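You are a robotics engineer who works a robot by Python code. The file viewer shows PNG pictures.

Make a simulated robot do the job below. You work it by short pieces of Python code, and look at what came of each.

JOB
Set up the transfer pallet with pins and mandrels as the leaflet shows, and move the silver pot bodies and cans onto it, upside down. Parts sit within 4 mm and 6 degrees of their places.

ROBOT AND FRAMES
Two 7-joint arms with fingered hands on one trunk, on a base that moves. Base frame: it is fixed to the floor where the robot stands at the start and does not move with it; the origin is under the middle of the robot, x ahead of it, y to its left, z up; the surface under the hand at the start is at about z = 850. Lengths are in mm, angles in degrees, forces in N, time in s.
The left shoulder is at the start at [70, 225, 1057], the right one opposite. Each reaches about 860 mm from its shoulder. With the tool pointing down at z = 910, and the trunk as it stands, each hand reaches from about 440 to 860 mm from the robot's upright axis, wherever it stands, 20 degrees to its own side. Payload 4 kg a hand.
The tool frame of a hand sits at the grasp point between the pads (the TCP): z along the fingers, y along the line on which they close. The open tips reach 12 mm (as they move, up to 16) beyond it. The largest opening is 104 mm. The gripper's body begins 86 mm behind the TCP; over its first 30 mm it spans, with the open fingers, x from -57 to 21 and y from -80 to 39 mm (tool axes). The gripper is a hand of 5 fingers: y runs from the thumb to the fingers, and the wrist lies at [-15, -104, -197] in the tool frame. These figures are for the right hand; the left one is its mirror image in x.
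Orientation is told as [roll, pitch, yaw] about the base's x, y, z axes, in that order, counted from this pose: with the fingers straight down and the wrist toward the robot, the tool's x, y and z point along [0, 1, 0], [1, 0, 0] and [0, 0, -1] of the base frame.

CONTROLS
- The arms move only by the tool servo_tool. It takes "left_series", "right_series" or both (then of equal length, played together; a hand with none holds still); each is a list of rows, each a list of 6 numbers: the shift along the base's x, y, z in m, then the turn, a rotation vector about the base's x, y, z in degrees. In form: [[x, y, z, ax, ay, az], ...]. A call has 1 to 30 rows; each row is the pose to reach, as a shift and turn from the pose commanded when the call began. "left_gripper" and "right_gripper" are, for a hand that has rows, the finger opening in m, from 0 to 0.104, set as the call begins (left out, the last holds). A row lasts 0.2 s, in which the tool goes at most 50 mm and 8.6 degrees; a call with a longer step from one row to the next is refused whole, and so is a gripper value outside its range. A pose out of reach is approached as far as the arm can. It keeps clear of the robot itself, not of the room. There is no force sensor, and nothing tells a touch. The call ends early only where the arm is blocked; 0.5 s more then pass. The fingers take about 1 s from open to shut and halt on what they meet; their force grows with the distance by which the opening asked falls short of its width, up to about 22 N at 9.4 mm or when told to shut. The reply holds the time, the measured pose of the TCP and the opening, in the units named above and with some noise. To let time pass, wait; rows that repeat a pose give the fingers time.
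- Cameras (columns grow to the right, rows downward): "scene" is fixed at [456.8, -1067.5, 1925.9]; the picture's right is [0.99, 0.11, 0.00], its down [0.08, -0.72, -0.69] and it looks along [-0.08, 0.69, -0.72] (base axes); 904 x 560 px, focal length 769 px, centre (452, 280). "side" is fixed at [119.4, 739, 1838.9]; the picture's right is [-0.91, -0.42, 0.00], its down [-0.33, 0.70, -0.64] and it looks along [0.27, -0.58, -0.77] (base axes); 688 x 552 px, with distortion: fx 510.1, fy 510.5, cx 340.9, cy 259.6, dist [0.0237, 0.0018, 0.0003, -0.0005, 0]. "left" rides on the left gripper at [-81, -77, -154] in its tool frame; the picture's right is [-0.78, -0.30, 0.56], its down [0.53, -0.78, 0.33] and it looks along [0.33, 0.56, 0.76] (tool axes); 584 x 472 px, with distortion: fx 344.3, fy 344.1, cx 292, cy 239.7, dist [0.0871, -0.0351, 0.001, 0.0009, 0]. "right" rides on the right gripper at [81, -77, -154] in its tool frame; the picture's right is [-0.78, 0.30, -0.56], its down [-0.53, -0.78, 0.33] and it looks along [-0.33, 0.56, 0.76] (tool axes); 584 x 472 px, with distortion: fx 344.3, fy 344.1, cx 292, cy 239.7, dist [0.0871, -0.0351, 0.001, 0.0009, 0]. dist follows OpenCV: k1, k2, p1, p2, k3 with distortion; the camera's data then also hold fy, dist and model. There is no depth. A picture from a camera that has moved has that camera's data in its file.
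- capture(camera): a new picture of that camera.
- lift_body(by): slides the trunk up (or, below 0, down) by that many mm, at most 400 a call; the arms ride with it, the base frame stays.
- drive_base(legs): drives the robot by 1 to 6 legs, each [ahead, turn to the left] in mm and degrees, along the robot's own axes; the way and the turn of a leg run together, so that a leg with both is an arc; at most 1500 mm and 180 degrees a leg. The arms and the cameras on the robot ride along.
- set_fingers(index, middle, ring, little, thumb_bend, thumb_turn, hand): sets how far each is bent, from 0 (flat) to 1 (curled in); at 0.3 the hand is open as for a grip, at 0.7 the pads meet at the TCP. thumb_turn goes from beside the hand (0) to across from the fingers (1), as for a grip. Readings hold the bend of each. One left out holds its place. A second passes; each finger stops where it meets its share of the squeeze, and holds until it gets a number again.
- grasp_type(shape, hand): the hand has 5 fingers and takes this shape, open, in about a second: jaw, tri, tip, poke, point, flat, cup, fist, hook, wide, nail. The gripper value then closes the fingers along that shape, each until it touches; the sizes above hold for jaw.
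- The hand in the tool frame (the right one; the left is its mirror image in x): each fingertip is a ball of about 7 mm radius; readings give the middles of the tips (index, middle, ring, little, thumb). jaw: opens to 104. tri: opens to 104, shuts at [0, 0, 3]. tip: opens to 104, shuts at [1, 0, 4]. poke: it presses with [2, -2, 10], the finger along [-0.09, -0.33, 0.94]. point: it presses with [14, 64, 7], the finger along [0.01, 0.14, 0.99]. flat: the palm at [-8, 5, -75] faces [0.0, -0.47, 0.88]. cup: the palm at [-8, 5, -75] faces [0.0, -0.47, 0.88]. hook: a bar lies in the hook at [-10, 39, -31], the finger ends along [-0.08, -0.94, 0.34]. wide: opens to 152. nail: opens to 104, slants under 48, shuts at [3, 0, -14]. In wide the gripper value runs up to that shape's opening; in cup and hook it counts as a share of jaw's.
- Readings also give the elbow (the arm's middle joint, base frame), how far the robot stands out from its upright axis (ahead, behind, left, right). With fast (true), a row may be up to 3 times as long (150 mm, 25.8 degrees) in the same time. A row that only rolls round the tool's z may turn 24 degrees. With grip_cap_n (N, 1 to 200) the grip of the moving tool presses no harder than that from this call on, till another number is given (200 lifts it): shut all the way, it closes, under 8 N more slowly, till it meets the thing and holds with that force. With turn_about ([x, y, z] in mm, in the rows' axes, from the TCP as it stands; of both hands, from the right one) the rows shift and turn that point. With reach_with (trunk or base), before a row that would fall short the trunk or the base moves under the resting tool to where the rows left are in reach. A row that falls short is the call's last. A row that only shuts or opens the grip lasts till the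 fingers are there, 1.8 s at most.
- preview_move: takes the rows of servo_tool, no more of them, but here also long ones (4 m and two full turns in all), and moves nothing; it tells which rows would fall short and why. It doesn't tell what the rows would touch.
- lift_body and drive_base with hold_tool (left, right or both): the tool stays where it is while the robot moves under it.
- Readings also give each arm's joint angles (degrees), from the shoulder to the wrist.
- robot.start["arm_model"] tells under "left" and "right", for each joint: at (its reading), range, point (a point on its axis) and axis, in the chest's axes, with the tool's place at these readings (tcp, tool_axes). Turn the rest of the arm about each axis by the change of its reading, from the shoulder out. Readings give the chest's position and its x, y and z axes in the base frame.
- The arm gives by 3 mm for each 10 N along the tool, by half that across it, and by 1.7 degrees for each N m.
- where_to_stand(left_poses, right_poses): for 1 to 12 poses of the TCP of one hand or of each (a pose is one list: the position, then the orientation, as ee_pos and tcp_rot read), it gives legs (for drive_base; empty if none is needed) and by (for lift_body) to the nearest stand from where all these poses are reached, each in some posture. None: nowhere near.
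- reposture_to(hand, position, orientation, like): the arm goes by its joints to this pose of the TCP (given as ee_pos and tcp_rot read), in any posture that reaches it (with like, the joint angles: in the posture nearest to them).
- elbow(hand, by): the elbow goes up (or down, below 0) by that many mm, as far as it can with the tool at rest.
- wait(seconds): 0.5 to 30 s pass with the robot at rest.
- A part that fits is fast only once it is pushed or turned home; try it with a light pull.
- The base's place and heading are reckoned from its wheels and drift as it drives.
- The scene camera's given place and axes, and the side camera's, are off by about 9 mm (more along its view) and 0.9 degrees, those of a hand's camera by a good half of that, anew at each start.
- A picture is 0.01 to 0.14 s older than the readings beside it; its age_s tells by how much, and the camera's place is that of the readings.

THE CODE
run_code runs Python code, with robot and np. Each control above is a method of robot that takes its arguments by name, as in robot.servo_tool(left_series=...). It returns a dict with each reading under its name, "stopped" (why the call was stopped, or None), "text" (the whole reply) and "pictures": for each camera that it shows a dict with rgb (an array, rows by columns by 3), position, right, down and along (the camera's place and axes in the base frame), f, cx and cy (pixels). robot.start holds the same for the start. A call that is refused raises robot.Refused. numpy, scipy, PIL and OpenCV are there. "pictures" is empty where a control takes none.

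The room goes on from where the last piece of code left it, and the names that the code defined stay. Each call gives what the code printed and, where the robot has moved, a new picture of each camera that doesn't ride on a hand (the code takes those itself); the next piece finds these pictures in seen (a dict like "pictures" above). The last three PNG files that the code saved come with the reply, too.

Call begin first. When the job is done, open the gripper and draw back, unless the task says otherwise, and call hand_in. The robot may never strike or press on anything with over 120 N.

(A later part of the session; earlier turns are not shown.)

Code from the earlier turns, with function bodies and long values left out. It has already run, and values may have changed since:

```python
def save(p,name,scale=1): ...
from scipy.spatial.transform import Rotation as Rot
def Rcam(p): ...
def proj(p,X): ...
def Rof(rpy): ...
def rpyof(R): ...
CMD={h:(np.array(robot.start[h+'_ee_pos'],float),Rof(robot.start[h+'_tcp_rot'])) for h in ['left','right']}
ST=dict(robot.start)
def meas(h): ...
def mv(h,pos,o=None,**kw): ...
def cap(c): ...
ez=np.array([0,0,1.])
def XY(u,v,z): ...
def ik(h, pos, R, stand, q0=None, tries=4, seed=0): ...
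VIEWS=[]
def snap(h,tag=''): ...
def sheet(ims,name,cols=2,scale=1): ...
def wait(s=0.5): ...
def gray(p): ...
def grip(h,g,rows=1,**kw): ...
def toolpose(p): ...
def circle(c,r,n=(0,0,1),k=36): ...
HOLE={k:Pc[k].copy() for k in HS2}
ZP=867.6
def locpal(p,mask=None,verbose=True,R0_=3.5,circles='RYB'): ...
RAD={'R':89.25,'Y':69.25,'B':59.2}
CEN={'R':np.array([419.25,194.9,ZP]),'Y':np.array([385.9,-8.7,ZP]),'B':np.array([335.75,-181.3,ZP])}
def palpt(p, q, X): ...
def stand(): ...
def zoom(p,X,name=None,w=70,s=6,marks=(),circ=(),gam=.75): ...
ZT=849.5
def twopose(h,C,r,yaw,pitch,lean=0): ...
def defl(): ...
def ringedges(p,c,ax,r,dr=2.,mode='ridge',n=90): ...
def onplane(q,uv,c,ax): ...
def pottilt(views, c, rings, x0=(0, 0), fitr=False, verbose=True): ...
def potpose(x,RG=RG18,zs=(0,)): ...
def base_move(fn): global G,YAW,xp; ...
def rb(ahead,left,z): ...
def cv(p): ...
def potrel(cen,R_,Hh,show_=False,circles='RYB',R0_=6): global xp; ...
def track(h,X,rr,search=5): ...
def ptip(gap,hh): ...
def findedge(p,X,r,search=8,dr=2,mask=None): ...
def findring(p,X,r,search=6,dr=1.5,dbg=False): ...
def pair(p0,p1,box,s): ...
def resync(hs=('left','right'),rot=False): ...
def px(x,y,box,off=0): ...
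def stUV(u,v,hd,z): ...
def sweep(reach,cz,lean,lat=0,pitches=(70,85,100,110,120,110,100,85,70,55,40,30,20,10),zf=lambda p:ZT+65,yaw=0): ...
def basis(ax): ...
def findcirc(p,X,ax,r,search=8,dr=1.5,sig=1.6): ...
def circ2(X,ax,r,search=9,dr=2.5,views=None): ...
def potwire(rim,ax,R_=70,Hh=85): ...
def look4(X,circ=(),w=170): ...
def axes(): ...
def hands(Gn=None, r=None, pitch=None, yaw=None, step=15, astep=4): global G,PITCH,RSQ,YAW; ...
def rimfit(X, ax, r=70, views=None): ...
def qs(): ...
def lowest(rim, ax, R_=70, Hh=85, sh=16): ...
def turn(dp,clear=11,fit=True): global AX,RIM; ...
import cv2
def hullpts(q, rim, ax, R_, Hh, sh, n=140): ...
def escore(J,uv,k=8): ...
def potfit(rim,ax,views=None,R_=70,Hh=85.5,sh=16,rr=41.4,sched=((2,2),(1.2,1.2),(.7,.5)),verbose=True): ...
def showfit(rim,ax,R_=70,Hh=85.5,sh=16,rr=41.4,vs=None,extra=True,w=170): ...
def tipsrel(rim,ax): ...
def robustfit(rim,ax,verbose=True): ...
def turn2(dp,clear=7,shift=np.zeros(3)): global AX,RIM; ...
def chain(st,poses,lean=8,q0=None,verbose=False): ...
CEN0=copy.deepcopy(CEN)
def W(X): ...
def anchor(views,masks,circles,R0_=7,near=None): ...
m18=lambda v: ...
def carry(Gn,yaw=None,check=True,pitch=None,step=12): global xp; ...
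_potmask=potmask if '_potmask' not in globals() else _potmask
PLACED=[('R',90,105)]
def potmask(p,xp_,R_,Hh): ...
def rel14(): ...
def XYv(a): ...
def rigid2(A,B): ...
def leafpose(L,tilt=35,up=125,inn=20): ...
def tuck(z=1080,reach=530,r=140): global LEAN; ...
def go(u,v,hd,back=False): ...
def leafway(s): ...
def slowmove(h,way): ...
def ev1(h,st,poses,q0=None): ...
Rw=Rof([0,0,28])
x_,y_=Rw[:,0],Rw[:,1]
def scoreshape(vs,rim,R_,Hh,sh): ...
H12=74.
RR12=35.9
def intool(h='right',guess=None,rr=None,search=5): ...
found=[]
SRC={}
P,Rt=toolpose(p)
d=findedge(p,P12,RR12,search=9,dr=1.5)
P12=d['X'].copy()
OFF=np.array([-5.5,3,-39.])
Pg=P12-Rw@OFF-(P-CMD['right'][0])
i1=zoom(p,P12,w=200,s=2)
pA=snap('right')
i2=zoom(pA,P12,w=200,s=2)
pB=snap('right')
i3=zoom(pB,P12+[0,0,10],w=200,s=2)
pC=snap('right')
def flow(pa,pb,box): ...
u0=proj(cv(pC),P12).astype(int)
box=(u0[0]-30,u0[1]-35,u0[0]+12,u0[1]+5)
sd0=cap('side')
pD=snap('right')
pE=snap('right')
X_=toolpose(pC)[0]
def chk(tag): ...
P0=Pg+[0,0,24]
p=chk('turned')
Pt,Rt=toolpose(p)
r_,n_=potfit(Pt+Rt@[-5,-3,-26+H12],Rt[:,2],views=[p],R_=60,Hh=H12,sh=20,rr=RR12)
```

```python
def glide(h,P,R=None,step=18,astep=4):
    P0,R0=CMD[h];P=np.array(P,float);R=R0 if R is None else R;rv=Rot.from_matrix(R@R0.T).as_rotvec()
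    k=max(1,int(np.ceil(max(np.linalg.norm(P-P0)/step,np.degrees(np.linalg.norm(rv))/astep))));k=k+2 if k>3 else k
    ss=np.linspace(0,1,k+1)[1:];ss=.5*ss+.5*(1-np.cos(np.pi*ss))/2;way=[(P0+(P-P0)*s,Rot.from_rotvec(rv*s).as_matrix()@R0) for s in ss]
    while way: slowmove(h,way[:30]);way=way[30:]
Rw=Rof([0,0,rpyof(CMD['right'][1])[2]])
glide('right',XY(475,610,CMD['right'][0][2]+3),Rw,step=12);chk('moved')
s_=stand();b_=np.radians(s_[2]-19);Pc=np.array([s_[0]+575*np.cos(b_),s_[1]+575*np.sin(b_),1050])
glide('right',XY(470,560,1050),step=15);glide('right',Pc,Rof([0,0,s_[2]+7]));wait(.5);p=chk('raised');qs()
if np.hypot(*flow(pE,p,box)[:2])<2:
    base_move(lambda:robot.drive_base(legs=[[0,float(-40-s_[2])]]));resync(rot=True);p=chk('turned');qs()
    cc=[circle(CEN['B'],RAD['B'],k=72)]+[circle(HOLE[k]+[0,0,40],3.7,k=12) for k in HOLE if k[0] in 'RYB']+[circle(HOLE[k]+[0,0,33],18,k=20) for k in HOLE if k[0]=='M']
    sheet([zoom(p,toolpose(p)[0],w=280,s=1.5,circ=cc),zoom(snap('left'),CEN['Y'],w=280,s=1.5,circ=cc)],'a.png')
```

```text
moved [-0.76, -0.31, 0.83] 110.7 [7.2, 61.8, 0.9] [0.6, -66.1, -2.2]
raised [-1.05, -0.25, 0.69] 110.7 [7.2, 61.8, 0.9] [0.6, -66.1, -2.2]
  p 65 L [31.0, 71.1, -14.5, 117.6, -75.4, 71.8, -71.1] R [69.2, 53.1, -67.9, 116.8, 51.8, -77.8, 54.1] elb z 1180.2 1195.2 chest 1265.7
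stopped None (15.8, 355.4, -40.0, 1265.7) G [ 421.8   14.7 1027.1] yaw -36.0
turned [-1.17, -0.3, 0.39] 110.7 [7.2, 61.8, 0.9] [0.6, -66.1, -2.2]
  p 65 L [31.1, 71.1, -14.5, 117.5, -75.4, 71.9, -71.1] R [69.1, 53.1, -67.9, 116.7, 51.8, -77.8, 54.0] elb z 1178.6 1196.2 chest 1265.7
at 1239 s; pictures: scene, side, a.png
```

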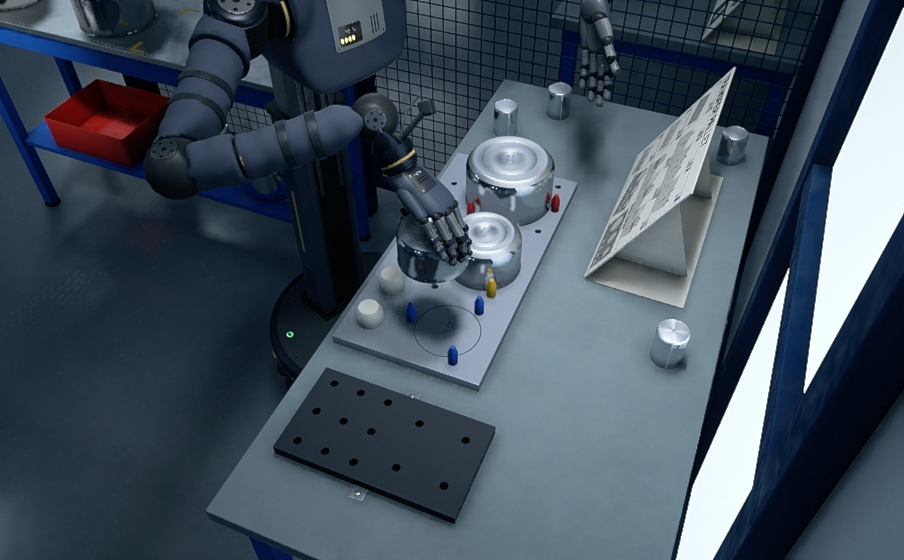

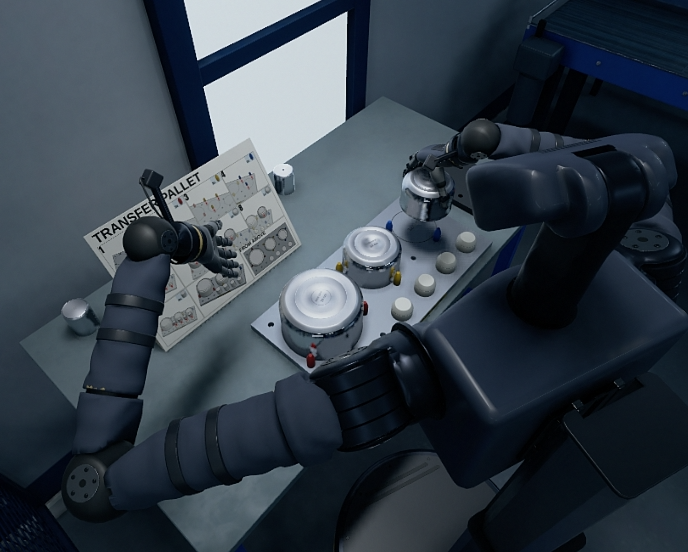

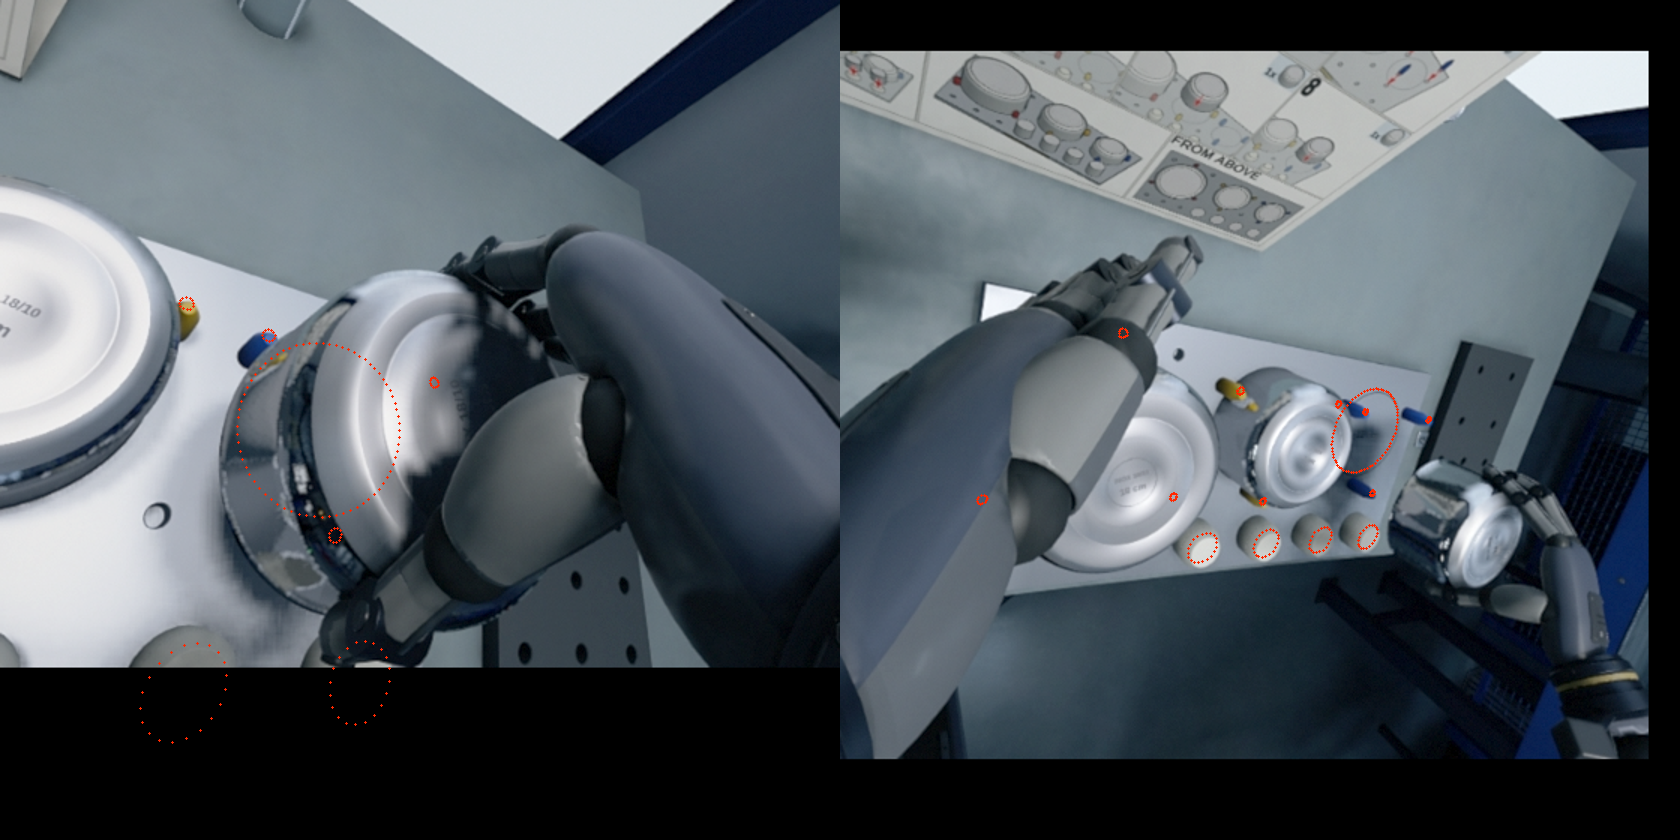

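```python
RIMT=np.array([-4.2,-1.6,49.9])
Rp12=Rof([0,0,-33])
PB=CEN['B']+[0,0,62]-Rp12@RIMT
glide('right',PB+[0,0,50],Rp12,step=14);glide('right',PB,step=10)
Pl,Rl=twopose('left',CEN['B']+[0,0,150],190,-52,65,8)
print(ik('left',Pl,Rl,stand(),q0=np.array(ST['left_joint angles']),tries=1))
glide('left',Pl,Rl,step=30,astep=6);wait(.5);chk('above');qs()
a,b=snap('left'),snap('right')
Pt,Rt=toolpose(b);rim=Pt+Rt@RIMT
r_,n_=potfit(rim,Rt[:,2],views=[a,b],R_=60,Hh=H12,sh=20,rr=RR12);print(r_-CEN['B'],n_)
cc=[circle(CEN['B'],RAD['B'],k=72),circle(r_,60,n_,40),circle(r_-n_*H12,RR12,n_,30)]+[circle(HOLE[k]+[0,0,40],3.7,k=12) for k in HOLE if k[0] in 'RYB']+[circle(HOLE[k]+[0,0,33],18,k=20) for k in HOLE if k[0]=='M']+[circle(HOLE[k],6.5,k=12) for k in HOLE if k[0]=='d']
sheet([zoom(a,CEN['B']+[0,0,50],w=190,s=2.2,circ=cc),zoom(b,CEN['B']+[0,0,50],w=250,s=1.7,circ=cc)],'a.png')
```

```text
(np.float64(0.0), 49, array([ 81.9,  25.9, -81.5,  87.7, -91. ,  54.5, -50.4]))
above [-1.13, -0.18, 0.47] 110.8 [7.2, 61.8, 0.9] [0.6, -66.1, -2.2]
  p 65 L [62.4, 17.7, -51.2, 87.2, -110.3, 75.8, -55.0] R [63.0, 49.0, -69.6, 102.9, 46.6, -67.0, 48.0] elb z 1125.1 1167.2 chest 1265.7
  pot rim UV [369.3 -92.8 929.5] axis(fw,lat,z) [-0.029, 0.01, -1.0] score 0.83
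[-1.2 -1.3 61.9] [-0.  0. -1.]
Traceback (most recent call last):
  File "code157", line 12, in <module>
    sheet([zoom(a,CEN['B']+[0,0,50],w=190,s=2.2,circ=cc),zoom(b,CEN['B']+[0,0,50],w=250,s=1.7,circ=cc)],'a.png')
                                                         ~~~~^^^^^^^^^^^^^^^^^^^^^^^^^^^^^^^^^^^^^^^^^
  File "code56", line 15, in zoom
    for u in T(proj(q,pts)): cv2.circle(im,(int(round(u[0])),int(round(u[1]))),1,(255,40,0),-1)
                             ~~~~~~~~~~^^^^^^^^^^^^^^^^^^^^^^^^^^^^^^^^^^^^^^^^^^^^^^^^^^^^^^^^
cv2.error: OpenCV(4.12.0) :-1: error: (-5:Bad argument) in function 'circle'
> Overload resolution failed:
>  - Can't parse 'center'. Sequence item with index 0 has a wrong type
>  - Can't parse 'center'. Sequence item with index 0 has a wrong type
at 1247 s; pictures: scene, side
```

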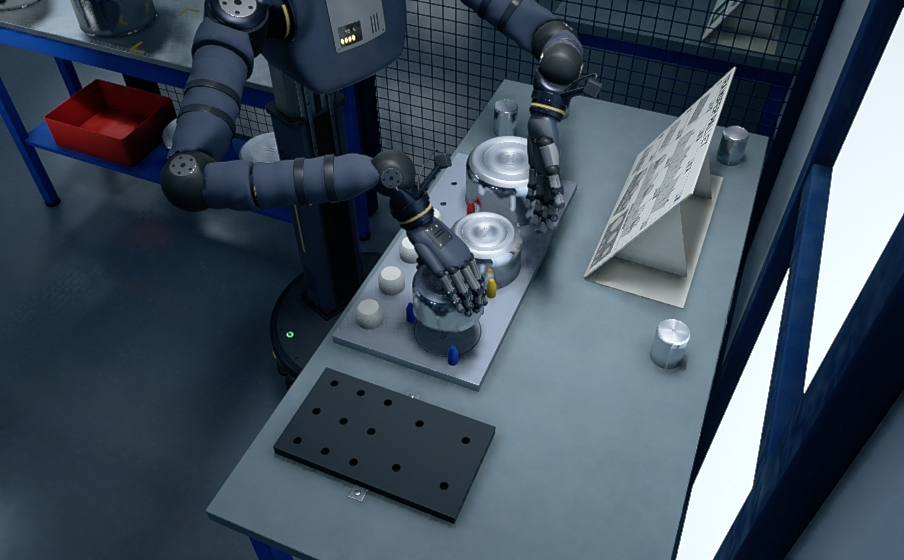

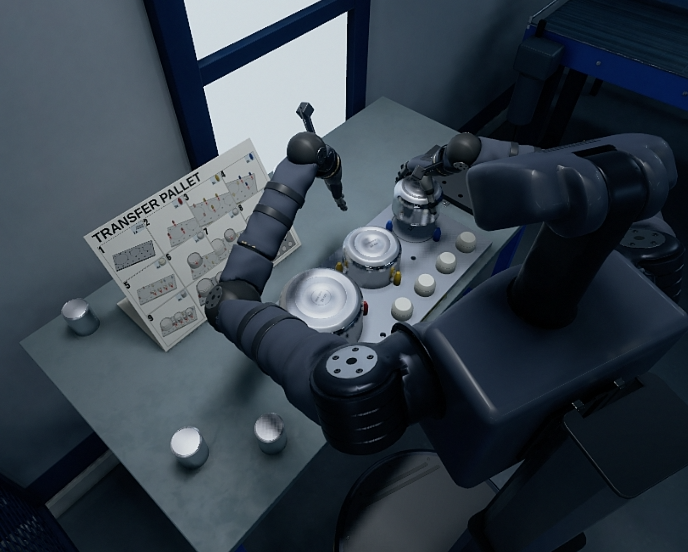

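```python
_zoom=zoom if '_zoom' not in globals() else _zoom
def zoom(p,X,name=None,w=70,s=6,marks=(),circ=(),gam=.75):
    q=cv(p);out=[]
    for c in circ:
        c=np.atleast_2d(c);d=c-q['position'];k=(d@q['along'])>.6*np.linalg.norm(d,axis=1)
        if k.sum()>1: out.append(c[k])
    return _zoom(p,X,name,w,s,marks,out,gam)
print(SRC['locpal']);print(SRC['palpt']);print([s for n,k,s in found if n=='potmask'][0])
sheet([zoom(a,CEN['B']+[0,0,50],w=190,s=2.2,circ=cc),zoom(b,CEN['B']+[0,0,50],w=250,s=1.7,circ=cc)],'a.png')
```

```text
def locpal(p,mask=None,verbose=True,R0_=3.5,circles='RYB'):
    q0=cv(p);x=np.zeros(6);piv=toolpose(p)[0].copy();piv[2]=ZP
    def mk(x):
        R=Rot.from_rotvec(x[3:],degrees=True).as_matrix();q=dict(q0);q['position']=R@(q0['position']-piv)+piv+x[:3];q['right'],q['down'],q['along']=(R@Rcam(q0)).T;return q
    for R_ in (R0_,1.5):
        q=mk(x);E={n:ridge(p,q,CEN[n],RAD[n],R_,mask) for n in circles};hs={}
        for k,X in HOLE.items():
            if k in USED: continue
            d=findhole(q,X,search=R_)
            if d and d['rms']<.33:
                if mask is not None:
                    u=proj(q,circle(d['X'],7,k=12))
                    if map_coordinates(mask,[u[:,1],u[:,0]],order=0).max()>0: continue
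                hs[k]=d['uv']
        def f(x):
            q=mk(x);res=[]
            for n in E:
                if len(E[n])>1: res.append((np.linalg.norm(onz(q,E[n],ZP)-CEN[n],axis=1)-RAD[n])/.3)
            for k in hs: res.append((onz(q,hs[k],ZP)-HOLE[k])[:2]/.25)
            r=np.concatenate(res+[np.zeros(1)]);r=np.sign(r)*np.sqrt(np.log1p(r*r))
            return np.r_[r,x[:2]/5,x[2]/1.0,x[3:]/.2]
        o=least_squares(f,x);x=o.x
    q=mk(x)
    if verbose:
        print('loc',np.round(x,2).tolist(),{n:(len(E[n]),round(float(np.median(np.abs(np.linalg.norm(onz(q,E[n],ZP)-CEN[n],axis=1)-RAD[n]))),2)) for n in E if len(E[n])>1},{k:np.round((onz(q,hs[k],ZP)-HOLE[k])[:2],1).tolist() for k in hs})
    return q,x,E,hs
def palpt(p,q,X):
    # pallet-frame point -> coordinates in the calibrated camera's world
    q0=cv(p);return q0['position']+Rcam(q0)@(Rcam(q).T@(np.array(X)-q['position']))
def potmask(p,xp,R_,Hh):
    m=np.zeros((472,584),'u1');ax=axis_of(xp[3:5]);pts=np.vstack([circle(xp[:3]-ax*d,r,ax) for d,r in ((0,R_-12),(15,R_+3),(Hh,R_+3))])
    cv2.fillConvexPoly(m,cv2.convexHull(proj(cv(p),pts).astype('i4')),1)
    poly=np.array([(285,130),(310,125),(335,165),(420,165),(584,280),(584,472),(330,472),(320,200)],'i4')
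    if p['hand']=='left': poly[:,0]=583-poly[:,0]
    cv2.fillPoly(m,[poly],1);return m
at 1247 s; pictures: a.png
```

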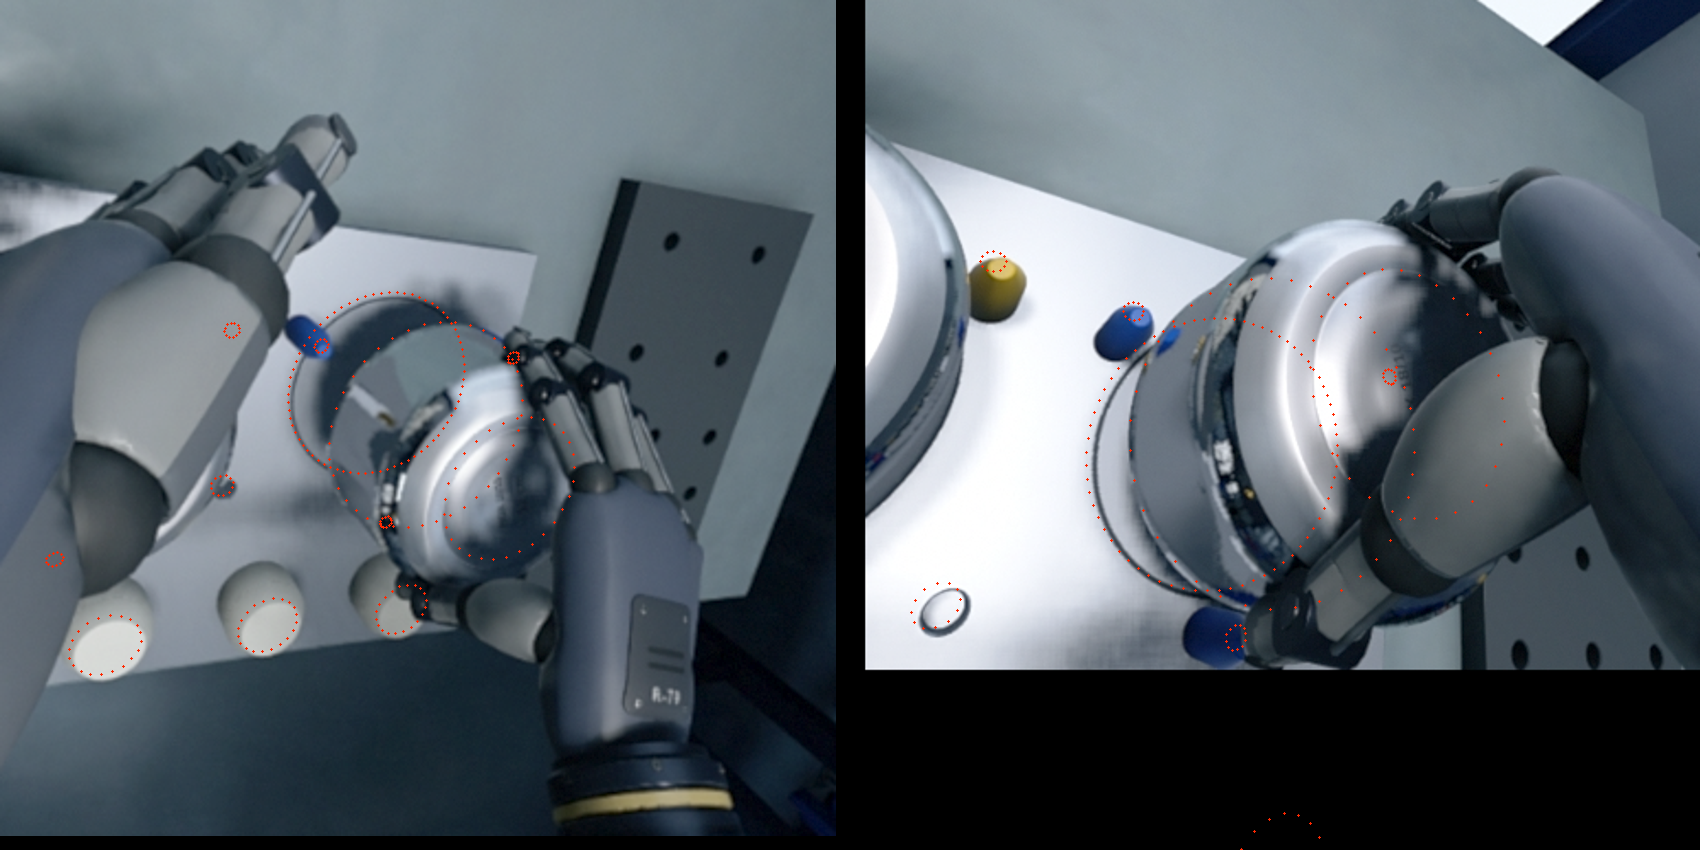

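```python
def rel12(show_=False,R0_=5):
    global RIMT
    a,b=snap('left'),snap('right');Pt,Rt=toolpose(b);rim=Pt+Rt@RIMT;x5=np.r_[rim-Rt[:,2]*H12,0,0];fx=[];sh_=[]
    for v in (a,b):
        q,xl,E,hs=locpal(v,potmask(v,x5,60,H12),R0_=R0_,circles='B');w=dict(v);w['fix']=q;fx.append(w);sh_.append(CEN['B']-palpt(v,q,CEN['B']))
    r_,n_=potfit(rim+sh_[1],Rt[:,2],views=fx,R_=60,Hh=H12,sh=20,rr=RR12,sched=((1.2,1.2),(.7,.5)),verbose=False)
    top_=r_-n_*H12-CEN['B'];print('  rim-place',np.round(r_-CEN['B'],1).tolist(),'top',np.round(top_,1).tolist(),'tilt',np.round(np.degrees(-n_[:2]),1).tolist(),'| by the hand alone',np.round(rim+sh_[1]-CEN['B'],1).tolist())
    if show_:
        cc=[circle(CEN['B'],RAD['B'],k=72),circle(r_,60,n_,40),circle(r_-n_*H12,RR12,n_,30)]+[circle(HOLE[k]+[0,0,40],3.7,k=12) for k in HOLE if k[0] in 'YB']+[circle(HOLE['d3'],6.5,k=12)]
        sheet([zoom(fx[0],CEN['B']+[0,0,40],w=130,s=3.1,circ=cc),zoom(fx[1],CEN['B']+[0,0,40],w=200,s=2,circ=cc),zoom(cap('scene'),CEN0['B']+[0,0,35],w=60,s=6.6),zoom(cap('side'),CEN0['B']+[0,0,35],w=44,s=9)],'a.png')
    return r_-CEN['B'],n_
d,n_=rel12()
glide('right',CMD['right'][0]+np.r_[-d[:2],46-d[2]],step=6);wait(.5)
d,n_=rel12(True)
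```

```text
loc [3.81, 1.9, -0.02, 0.01, 0.0, 0.01] {'B': (21, 0.04)} {}
code84:9: RuntimeWarning: invalid value encountered in cast
  cv2.fillConvexPoly(m,cv2.convexHull(proj(cv(p),pts).astype('i4')),1)
loc [0.0, 0.0, 0.0, 0.0, 0.0, 0.0] {} {}
  rim-place [-0.0, 0.6, 61.0] top [-1.0, -2.8, 135.0] tilt [-0.8, -2.6] | by the hand alone [-0.8, -0.4, 62.8]
loc [3.88, 1.82, 0.0, 0.01, 0.0, 0.01] {'B': (13, 0.07)} {}
loc [0.0, 0.0, 0.0, 0.0, 0.0, 0.0] {} {}
  rim-place [-2.2, 0.3, 47.5] top [-0.5, -2.0, 121.5] tilt [1.3, -1.8] | by the hand alone [-0.9, 0.2, 47.2]
at 1249 s; pictures: scene, side, a.png
```

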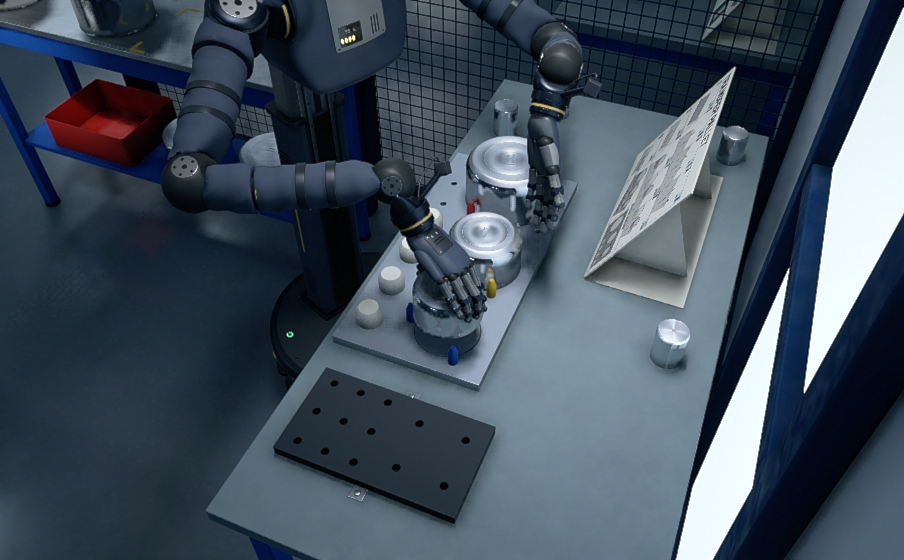

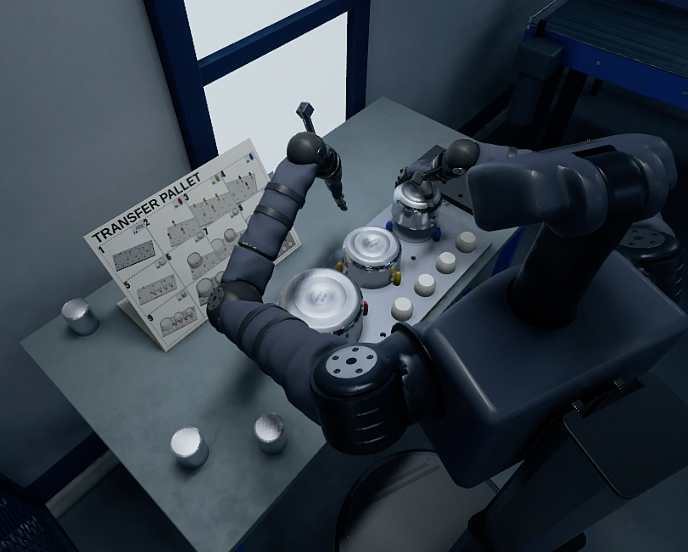

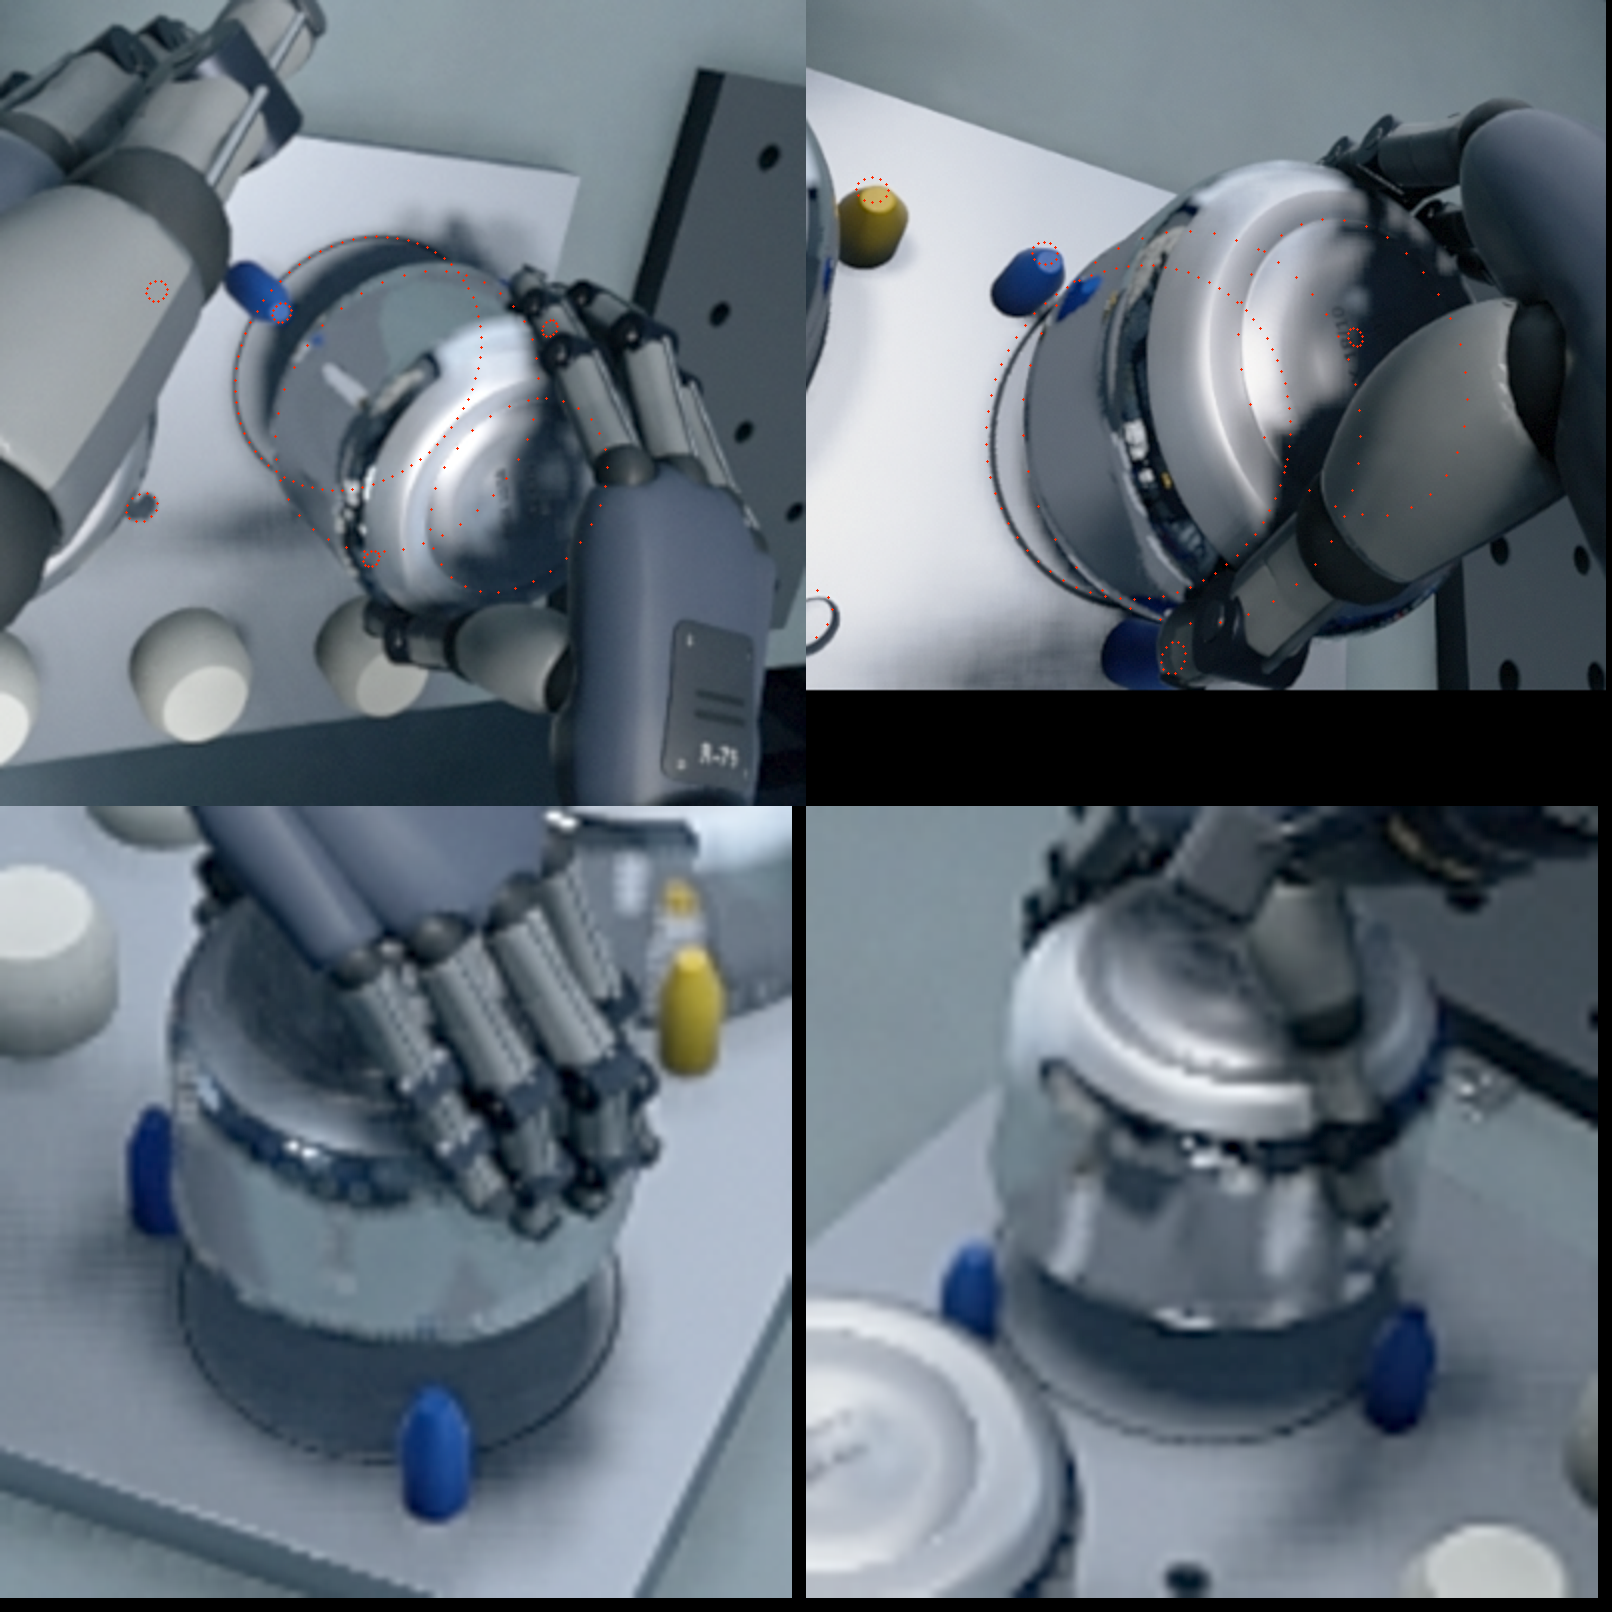

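```python
def potmask(p,xp_,R_,Hh):
    m=_potmask(p,xp_,R_,Hh);q=cv(p)
    for n,r_,h_ in PLACED:
        pts=np.vstack([circle(CEN[n]+[0,0,z],r_+3) for z in (0,h_)])
        d=(pts-q['position'])@Rcam(q)
        ok=(d[:,2]>20)&(np.hypot(d[:,0],d[:,1])<1.3*d[:,2])
        if ok.sum()>3:
            m2=np.zeros_like(m);cv2.fillConvexPoly(m2,cv2.convexHull(proj(q,pts[ok]).astype('i4')),1);m=np.maximum(m,m2)
    return m
d,n=rel12(True)
save(np.hstack([VIEWS[-2]['rgb'],VIEWS[-1]['rgb']]),'b.png')
```

```text
loc [3.87, 1.82, -0.0, 0.01, 0.0, 0.01] {'B': (13, 0.06)} {}
loc [2.72, 1.64, -0.33, -0.01, 0.01, 0.1] {'B': (25, 0.03)} {'d3': [0.0, 0.2]}
  rim-place [0.5, 2.2, 47.4] top [2.2, -0.4, 121.3] tilt [1.3, -2.0] | by the hand alone [1.8, 1.8, 46.9]
at 1249 s; pictures: a.png, b.png
```

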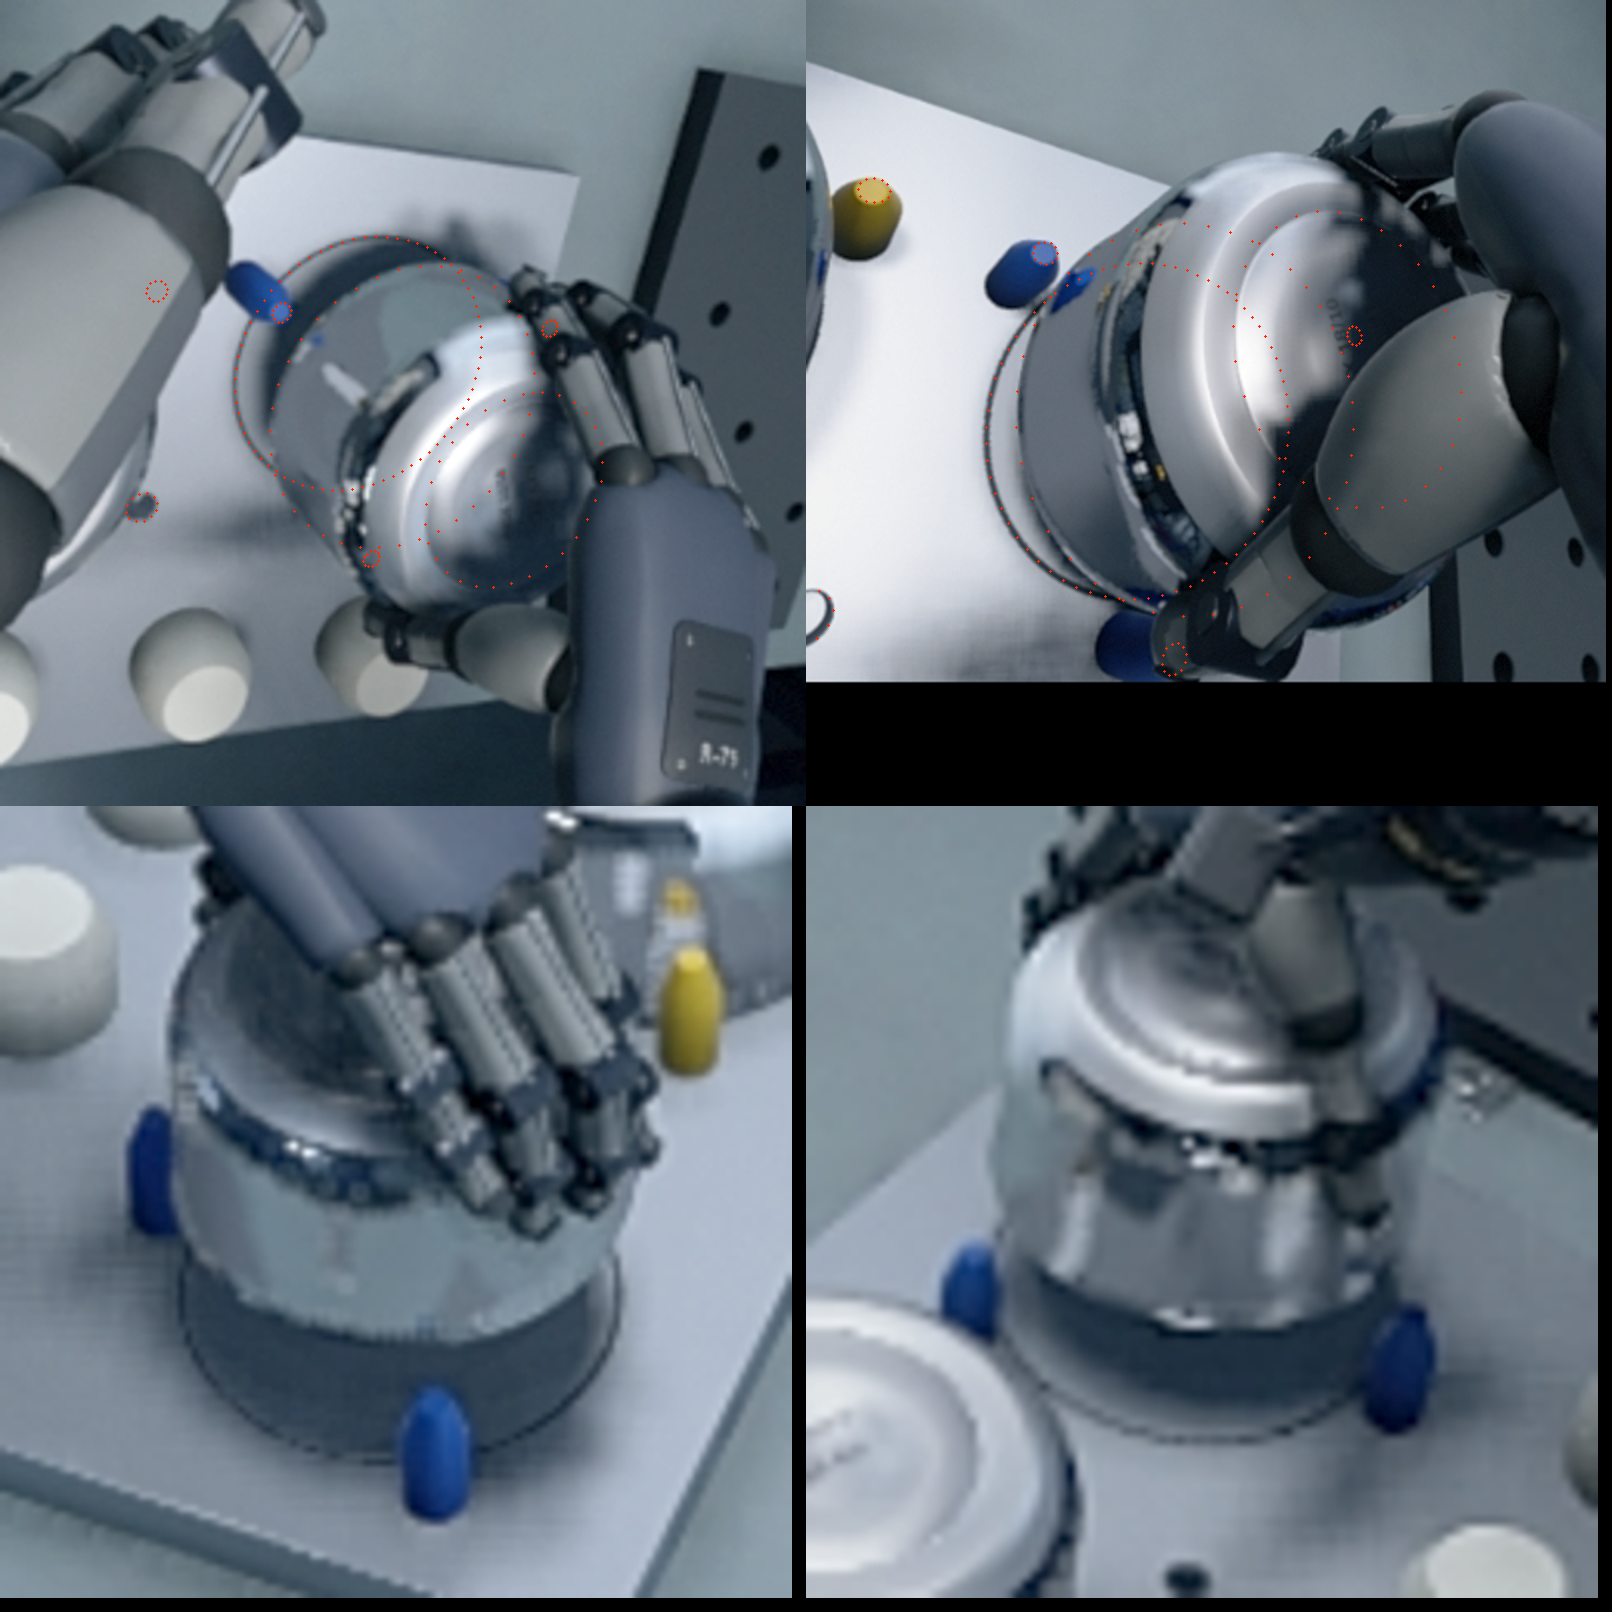

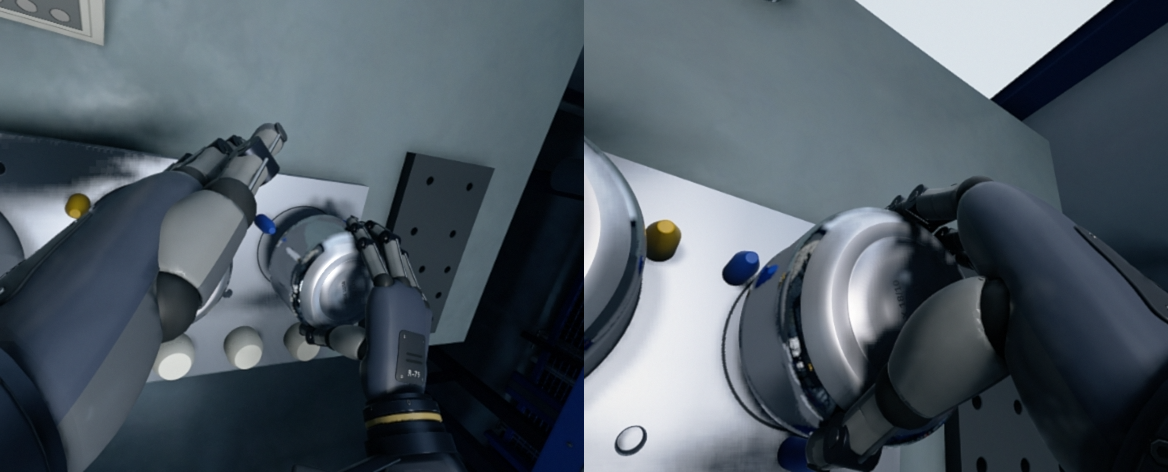

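```python
tips=np.array(ST['right_fingertips']);print(tips)
Pt,Rt=meas('right');print(Pt)
tb=tips if np.abs(tips).max()>300 else Pt+tips@Rt.T
for k in HOLE:
    if k[0]=='B': print(k,np.round(HOLE[k],1),[ (round(float(np.linalg.norm((t-HOLE[k])[:2])),1),round(float(t[2]-47-ZP),1)) for t in tb])
glide('right',CMD['right'][0]+[-1,-1.7,-14],step=5)
d,n=rel12(True)
```

```text
[[  7.2  61.8   0.9]
 [-10.7  60.9   4.2]
 [-27.1  56.6   1.4]
 [-43.9  55.  -18.4]
 [  0.6 -66.1  -2.2]]
[ 333.4 -185.5  964.4]
B1 [ 383.1 -140.1  867.6] [(73.4, 48.7), (87.8, 45.4), (100.5, 48.2), (115.7, 67.9), (105.2, 52.2)]
B2 [ 347.4 -257.7  867.6] [(61.0, 48.7), (43.3, 45.4), (26.3, 48.2), (9.8, 67.9), (128.8, 52.2)]
B3 [ 263.4 -167.9  867.6] [(133.7, 48.7), (129.8, 45.4), (124.9, 48.2), (125.0, 67.9), (24.2, 52.2)]
loc [3.89, 1.62, -0.09, 0.01, -0.0, 0.01] {'B': (11, 0.06)} {}
loc [2.41, 1.96, -0.4, -0.01, -0.0, 0.05] {'B': (18, 0.02)} {'d3': [-0.0, 0.2]}
  rim-place [0.5, -0.3, 33.7] top [0.8, -2.5, 107.7] tilt [0.3, -1.7] | by the hand alone [1.0, -0.2, 33.2]
at 1250 s; pictures: scene, side, a.png
```

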